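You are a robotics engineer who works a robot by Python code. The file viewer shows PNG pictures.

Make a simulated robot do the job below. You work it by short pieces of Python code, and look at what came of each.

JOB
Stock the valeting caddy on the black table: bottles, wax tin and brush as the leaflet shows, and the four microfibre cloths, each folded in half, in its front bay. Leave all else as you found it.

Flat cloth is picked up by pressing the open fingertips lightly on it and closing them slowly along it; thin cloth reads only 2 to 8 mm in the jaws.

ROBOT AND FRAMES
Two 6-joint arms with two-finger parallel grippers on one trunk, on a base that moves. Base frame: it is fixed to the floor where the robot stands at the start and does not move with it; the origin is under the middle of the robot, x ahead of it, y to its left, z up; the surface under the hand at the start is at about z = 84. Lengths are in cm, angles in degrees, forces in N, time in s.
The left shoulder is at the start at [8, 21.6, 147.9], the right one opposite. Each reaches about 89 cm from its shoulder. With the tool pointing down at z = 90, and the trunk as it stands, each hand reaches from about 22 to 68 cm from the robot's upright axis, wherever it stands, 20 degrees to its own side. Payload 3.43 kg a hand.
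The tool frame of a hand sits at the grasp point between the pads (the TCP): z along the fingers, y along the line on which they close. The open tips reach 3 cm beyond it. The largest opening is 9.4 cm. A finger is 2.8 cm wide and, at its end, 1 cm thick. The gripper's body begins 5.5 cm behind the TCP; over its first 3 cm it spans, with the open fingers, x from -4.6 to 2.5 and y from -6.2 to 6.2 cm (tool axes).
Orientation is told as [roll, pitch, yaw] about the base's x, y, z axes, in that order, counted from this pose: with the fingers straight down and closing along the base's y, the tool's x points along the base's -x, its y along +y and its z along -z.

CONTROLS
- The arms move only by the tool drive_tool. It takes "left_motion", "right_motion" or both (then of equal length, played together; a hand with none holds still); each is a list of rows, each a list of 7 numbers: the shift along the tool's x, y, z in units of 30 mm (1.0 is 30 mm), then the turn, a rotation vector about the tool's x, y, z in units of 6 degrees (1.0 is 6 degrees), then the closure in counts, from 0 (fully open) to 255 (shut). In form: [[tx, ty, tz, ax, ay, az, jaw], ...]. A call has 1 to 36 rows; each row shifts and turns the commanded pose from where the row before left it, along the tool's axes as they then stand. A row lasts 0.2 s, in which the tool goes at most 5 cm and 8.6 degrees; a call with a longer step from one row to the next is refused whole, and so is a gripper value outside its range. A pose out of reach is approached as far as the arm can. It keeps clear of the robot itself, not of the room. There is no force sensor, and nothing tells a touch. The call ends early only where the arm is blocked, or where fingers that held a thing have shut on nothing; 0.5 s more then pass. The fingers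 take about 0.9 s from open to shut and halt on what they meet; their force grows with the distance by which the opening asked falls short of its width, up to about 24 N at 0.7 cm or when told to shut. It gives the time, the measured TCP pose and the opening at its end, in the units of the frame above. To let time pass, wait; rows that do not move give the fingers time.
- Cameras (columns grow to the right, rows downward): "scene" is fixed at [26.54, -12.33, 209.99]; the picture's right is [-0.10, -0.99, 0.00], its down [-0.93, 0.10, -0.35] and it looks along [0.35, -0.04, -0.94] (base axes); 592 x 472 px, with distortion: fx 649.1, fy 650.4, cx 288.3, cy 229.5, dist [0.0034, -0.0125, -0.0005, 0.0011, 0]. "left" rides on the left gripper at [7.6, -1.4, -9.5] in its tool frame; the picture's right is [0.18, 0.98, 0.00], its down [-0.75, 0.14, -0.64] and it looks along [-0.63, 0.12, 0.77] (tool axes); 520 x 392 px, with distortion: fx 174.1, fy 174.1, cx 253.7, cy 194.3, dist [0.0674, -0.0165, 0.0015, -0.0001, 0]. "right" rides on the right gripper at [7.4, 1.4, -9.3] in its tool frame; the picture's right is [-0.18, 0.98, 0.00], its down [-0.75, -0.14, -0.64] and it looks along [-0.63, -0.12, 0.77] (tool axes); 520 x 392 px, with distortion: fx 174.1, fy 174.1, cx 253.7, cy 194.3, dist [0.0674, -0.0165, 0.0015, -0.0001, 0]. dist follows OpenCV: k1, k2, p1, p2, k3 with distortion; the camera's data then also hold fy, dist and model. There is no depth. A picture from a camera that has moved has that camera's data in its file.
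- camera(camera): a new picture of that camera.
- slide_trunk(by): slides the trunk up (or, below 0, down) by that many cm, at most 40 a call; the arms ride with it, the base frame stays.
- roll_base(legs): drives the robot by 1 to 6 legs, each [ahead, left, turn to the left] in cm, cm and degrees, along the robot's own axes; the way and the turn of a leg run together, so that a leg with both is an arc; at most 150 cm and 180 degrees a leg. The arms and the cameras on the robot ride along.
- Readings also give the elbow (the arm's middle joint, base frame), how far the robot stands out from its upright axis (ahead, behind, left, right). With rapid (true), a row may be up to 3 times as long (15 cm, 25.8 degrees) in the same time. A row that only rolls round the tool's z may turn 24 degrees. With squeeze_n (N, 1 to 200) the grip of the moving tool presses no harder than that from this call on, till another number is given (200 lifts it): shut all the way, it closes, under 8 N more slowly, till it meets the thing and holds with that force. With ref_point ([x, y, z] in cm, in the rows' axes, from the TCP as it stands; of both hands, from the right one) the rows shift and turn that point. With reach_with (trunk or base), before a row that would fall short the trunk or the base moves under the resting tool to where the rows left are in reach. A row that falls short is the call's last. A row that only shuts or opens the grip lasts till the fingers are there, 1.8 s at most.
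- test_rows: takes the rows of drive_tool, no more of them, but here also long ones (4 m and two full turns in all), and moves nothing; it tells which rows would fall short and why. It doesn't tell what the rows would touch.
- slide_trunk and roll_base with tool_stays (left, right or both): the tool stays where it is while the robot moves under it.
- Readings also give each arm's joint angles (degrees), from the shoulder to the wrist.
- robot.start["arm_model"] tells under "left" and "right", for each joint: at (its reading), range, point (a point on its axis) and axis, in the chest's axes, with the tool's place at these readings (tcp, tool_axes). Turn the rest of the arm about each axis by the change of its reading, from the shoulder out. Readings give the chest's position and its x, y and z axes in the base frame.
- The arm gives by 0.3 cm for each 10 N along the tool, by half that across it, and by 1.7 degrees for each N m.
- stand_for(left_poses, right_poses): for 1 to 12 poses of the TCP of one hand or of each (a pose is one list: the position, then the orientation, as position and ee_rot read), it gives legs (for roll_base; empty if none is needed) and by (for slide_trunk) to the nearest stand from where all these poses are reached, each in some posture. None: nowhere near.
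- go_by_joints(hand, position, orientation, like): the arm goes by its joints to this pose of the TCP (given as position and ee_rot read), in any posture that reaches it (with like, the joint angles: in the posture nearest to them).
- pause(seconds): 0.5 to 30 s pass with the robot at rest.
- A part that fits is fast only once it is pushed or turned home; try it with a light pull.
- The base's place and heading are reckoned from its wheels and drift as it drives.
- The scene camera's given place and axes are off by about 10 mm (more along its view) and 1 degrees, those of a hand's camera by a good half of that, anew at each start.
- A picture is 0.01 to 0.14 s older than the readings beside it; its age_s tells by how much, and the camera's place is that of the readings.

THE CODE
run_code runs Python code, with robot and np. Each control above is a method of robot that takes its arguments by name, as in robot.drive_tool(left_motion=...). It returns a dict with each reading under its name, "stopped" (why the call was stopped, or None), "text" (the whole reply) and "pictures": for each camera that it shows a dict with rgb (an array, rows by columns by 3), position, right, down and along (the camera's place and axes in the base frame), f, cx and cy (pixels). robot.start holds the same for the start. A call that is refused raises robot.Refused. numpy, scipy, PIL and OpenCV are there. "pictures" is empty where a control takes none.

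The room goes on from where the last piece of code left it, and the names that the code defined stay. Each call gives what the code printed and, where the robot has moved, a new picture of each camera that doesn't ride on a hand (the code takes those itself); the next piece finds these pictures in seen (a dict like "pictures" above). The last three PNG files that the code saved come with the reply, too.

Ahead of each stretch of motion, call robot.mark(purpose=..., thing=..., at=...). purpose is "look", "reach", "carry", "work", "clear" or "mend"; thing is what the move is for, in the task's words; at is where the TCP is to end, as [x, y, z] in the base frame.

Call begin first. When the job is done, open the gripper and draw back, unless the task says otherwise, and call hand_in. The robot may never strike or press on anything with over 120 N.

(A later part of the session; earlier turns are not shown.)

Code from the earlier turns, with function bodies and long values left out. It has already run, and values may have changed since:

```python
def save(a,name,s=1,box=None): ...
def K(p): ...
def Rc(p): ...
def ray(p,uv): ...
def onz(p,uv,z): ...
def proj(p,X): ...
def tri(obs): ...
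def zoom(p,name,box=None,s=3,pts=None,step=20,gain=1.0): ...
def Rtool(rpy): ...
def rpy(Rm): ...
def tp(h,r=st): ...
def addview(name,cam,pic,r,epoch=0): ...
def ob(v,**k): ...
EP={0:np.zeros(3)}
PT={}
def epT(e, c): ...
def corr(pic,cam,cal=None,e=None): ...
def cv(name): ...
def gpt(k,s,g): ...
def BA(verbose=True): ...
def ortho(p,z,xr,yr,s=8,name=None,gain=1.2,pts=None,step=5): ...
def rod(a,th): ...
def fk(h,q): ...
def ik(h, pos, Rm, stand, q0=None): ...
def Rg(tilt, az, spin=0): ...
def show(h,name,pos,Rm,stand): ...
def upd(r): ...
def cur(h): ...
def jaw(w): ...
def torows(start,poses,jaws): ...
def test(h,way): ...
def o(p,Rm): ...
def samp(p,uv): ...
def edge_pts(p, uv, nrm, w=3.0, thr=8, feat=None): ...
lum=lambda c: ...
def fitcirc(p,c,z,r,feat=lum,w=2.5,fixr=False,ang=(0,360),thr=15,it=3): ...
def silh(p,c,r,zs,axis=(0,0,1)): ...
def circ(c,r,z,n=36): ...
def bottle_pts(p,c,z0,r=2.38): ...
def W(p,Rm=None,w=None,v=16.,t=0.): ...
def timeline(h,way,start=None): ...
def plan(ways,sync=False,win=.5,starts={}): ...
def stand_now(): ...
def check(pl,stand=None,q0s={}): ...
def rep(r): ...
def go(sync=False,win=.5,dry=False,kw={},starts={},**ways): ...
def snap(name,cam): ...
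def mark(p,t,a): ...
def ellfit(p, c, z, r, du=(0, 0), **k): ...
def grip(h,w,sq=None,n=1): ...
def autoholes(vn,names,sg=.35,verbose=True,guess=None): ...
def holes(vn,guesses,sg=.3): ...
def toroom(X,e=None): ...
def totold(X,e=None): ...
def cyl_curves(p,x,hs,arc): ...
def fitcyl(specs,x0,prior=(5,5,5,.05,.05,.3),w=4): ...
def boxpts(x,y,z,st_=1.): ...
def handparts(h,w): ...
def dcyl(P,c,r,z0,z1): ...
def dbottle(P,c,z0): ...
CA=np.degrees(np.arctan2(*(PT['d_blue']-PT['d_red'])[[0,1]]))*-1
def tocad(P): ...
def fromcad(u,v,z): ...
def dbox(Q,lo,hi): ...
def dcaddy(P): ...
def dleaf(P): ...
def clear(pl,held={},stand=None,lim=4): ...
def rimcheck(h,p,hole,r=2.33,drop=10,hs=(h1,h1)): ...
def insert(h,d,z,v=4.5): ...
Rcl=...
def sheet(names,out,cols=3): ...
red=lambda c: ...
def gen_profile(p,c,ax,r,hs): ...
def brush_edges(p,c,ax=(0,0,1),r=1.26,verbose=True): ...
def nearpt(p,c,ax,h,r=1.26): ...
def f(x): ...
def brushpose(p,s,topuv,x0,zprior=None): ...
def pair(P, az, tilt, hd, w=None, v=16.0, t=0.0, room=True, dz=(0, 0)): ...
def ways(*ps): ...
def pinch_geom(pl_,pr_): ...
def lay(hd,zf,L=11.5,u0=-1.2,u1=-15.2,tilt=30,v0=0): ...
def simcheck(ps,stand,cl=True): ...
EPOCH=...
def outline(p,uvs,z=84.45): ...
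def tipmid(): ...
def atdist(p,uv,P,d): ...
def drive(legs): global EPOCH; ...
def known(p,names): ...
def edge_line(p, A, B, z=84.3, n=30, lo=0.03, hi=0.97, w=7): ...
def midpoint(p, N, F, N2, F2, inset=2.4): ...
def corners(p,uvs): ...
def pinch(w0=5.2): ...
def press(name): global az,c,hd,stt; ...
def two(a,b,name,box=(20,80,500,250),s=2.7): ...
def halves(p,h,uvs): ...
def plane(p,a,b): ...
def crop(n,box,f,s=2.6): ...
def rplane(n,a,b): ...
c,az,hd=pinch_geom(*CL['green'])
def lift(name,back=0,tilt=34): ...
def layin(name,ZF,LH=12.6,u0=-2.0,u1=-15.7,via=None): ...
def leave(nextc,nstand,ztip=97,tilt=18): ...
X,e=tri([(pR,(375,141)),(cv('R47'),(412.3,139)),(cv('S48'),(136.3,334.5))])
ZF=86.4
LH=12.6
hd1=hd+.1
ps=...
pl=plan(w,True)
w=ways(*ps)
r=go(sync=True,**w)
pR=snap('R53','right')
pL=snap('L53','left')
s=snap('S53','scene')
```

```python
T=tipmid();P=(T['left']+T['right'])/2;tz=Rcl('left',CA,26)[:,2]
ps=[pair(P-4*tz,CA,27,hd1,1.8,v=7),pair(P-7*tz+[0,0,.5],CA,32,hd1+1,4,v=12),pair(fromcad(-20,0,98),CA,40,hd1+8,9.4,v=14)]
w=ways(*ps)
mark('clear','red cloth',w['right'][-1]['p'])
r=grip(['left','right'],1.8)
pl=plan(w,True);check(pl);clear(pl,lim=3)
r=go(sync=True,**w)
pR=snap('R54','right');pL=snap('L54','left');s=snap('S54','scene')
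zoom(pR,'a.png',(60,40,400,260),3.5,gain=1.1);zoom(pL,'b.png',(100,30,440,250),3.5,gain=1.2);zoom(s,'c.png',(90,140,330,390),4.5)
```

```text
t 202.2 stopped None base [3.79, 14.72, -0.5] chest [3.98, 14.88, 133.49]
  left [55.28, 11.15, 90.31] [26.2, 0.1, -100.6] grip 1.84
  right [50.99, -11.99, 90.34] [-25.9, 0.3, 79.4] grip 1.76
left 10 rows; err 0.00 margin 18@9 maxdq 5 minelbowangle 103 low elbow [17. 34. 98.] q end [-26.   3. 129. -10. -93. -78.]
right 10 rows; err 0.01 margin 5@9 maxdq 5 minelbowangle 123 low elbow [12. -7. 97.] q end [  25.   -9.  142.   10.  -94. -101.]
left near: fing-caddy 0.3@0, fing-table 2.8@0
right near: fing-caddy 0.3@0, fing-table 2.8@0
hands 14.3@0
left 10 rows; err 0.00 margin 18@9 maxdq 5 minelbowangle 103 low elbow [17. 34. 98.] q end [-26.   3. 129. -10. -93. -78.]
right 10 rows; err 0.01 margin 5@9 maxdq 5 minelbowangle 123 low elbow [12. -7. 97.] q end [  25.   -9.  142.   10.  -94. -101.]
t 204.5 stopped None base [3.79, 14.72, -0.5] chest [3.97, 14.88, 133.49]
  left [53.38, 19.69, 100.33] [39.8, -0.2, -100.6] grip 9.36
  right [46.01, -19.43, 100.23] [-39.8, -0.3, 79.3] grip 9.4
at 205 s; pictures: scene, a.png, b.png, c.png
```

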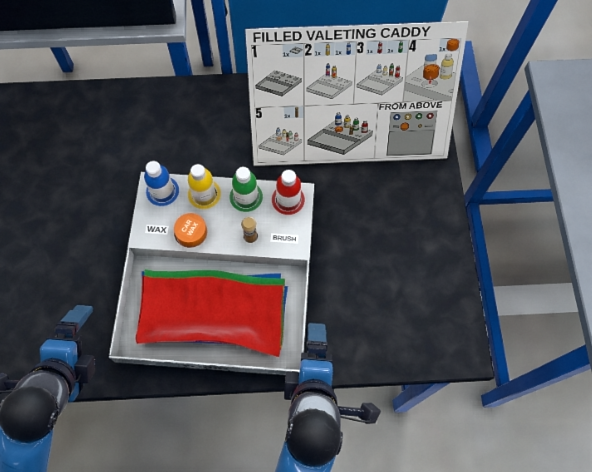

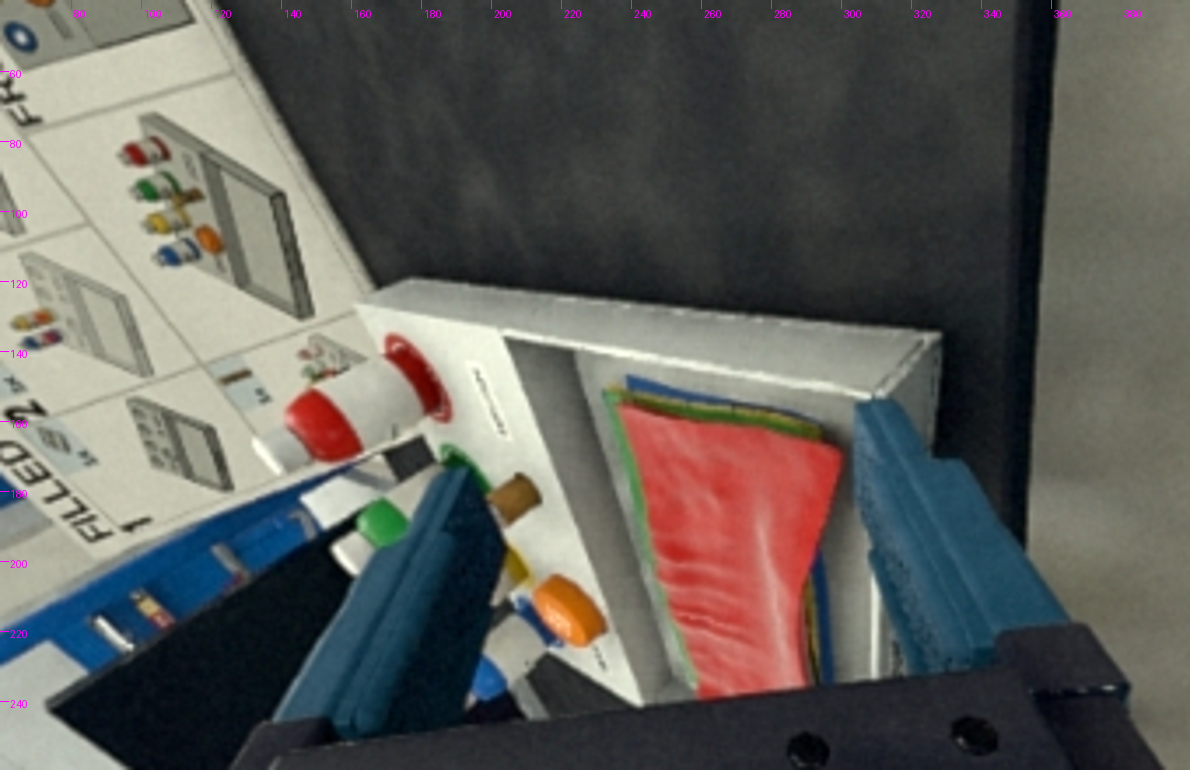

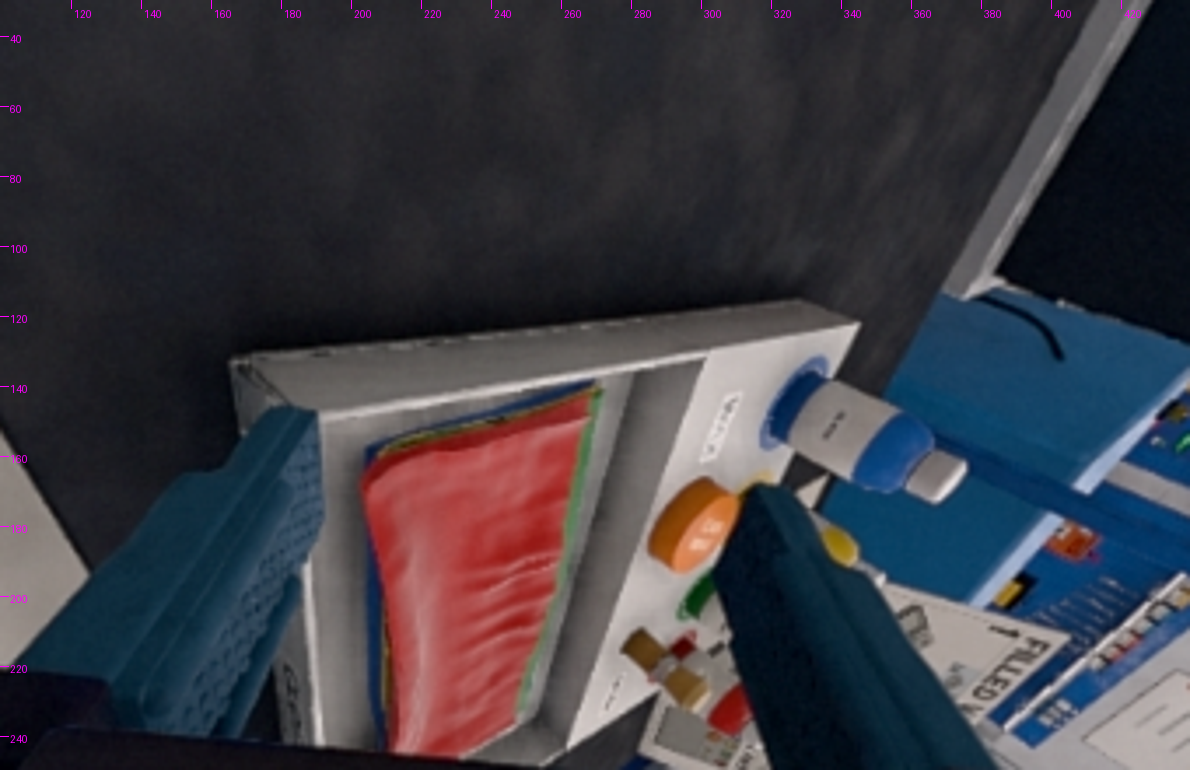

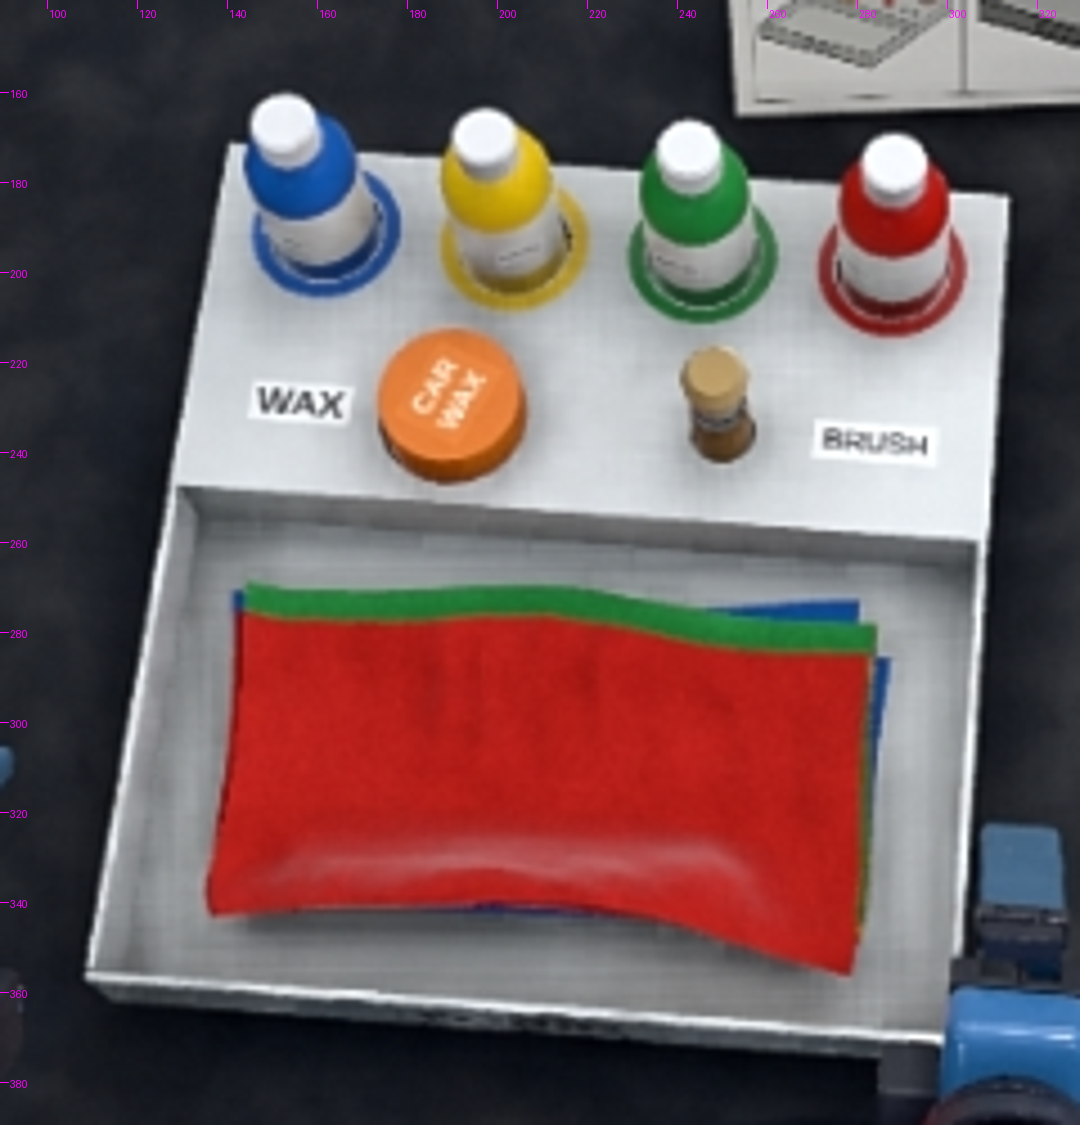

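```python
ob('R54',d_fr=(161.5,126.3,.7),d_nr=(205.3,136,.8),d_frontr=(309,153.3,1.5));ob('L54',d_fl=(345.3,121.7,.6),d_nl=(301,132.3,.8))
BA(False);print(EP[EPOCH]);pR=cv('R54');pL=cv('L54');s=cv('S54')
def redmask_edge(p,rows,lo,hi,side):
    out=[]
    for v in rows:
        us=np.arange(lo,hi,.1);c_=samp(p,np.c_[us,np.full(len(us),v)]);m=(c_[:,0]-c_[:,1]>25)&(c_[:,0]>1.35*c_[:,1]);i=np.where(m)[0]
        if len(i): out.append((us[i[-1]] if side>0 else us[i[0]],v))
    return np.array(out)
eR=redmask_edge(pR,range(168,235,3),280,303,1);eL=redmask_edge(pL,range(166,240,3),200,225,-1)
eS=[]
for u in range(140,276,12):
    vs=np.arange(325,362,.1);c_=samp(s,np.c_[np.full(len(vs),u),vs]);i=np.where((c_[:,0]>1.6*c_[:,1])&(c_[:,0]>1.6*c_[:,2]))[0];eS.append((u,vs[i[-1]]))
for uv in eS:
    o_,dd=ray(s,uv);zs=np.arange(84,93,.02);X=o_+dd*((zs-o_[2])/dd[2])[:,None];res=[]
    for p,e in((pR,eR),(pL,eL)):
        q=proj(p,X);ok=(q[:,1]>e[0,1])&(q[:,1]<e[-1,1]);d_=np.abs(q[:,0]-np.interp(q[:,1],e[:,1],e[:,0]))+1e3*~ok;i=d_.argmin();res.append(np.round(tocad(X[i])[0],1) if d_[i]<.3 else None)
    print(np.round(uv,1),res)
for n in('d_blue','d_yel','d_green','d_red'):
    f=fitcirc(s,PT[n],99.45,1.33,feat=lambda c:-c.min(-1),thr=10);print(n,'cap off hole',f['c']-PT[n][:2],f['n'])
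zoom(pR,'a.png',(220,130,330,245),9,step=10,gain=1.2);zoom(pL,'b.png',(180,125,290,245),9,step=10,gain=1.4)
```

```text
[ 0.31 -0.67 -0.02]
[140.  343.1] [None, array([-18.3,  13. ,  86.8])]
[152.  342.6] [None, array([-18.4,  10.4,  88.3])]
[164.  341.6] [None, array([-18. ,   8.2,  88.4])]
[176.  341.4] [None, array([-17.8,   5.9,  88.3])]
[188. 341.] [None, array([-17.5,   3.7,  88.1])]
[200.  340.5] [array([-17.3,   1.5,  88.3]), array([-17.2,   1.5,  87.8])]
[212.  341.2] [array([-17.1,  -0.7,  87.8]), array([-17.1,  -0.7,  87.8])]
[224.  342.8] [array([-17.3,  -3. ,  88. ]), None]
[236.  344.7] [array([-17.6,  -5.4,  88.4]), None]
[248.  348.3] [array([-18.2,  -7.7,  89.1]), None]
[260.  352.2] [array([-18.7, -10. ,  88.6]), None]
[272.  355.1] [array([-18.7, -12.2,  86.9]), None]
d_blue cap off hole [-0.04  0.01] 61
d_yel cap off hole [-0.06  0.04] 63
d_green cap off hole [0.02 0.03] 56
d_red cap off hole [ 0.04 -0.06] 67
at 205 s; pictures: a.png, b.png
```

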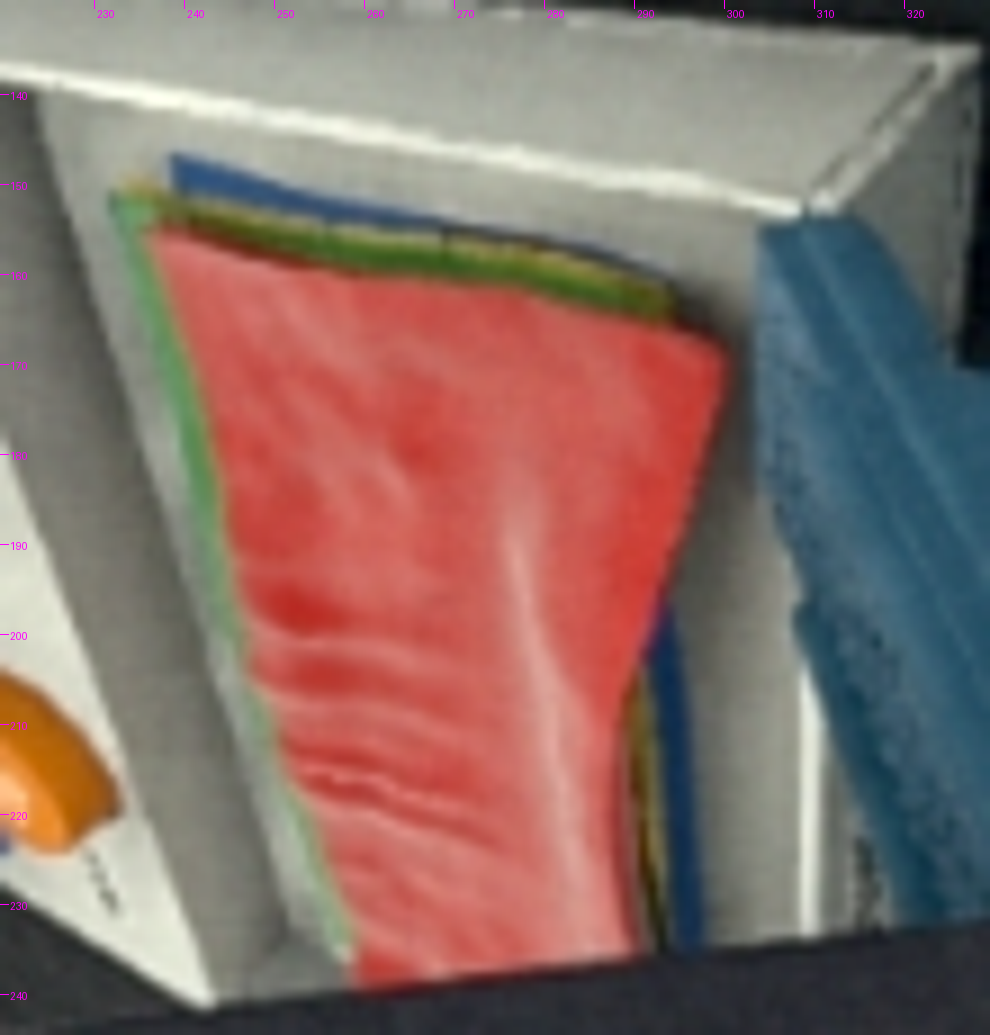

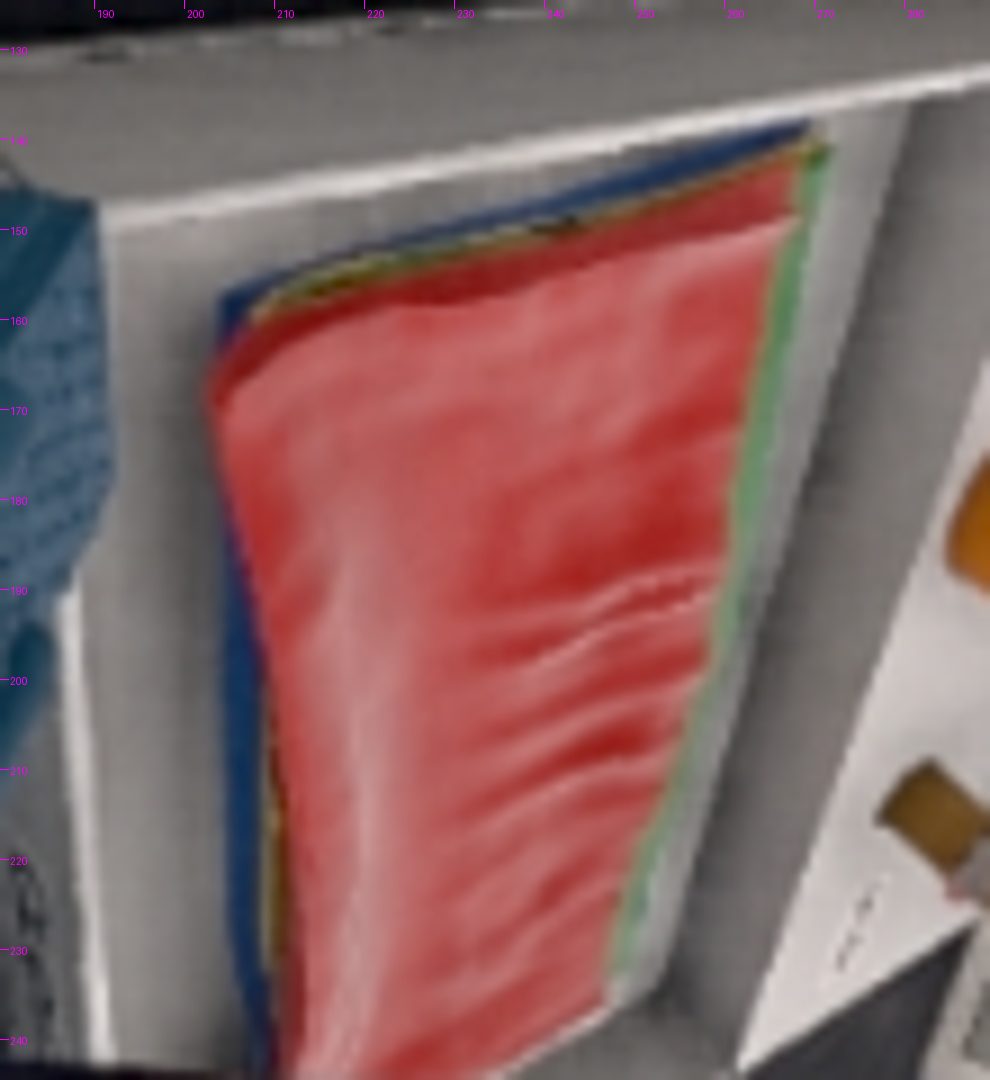

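Request:
hand_in()

```text
Handed in.
```

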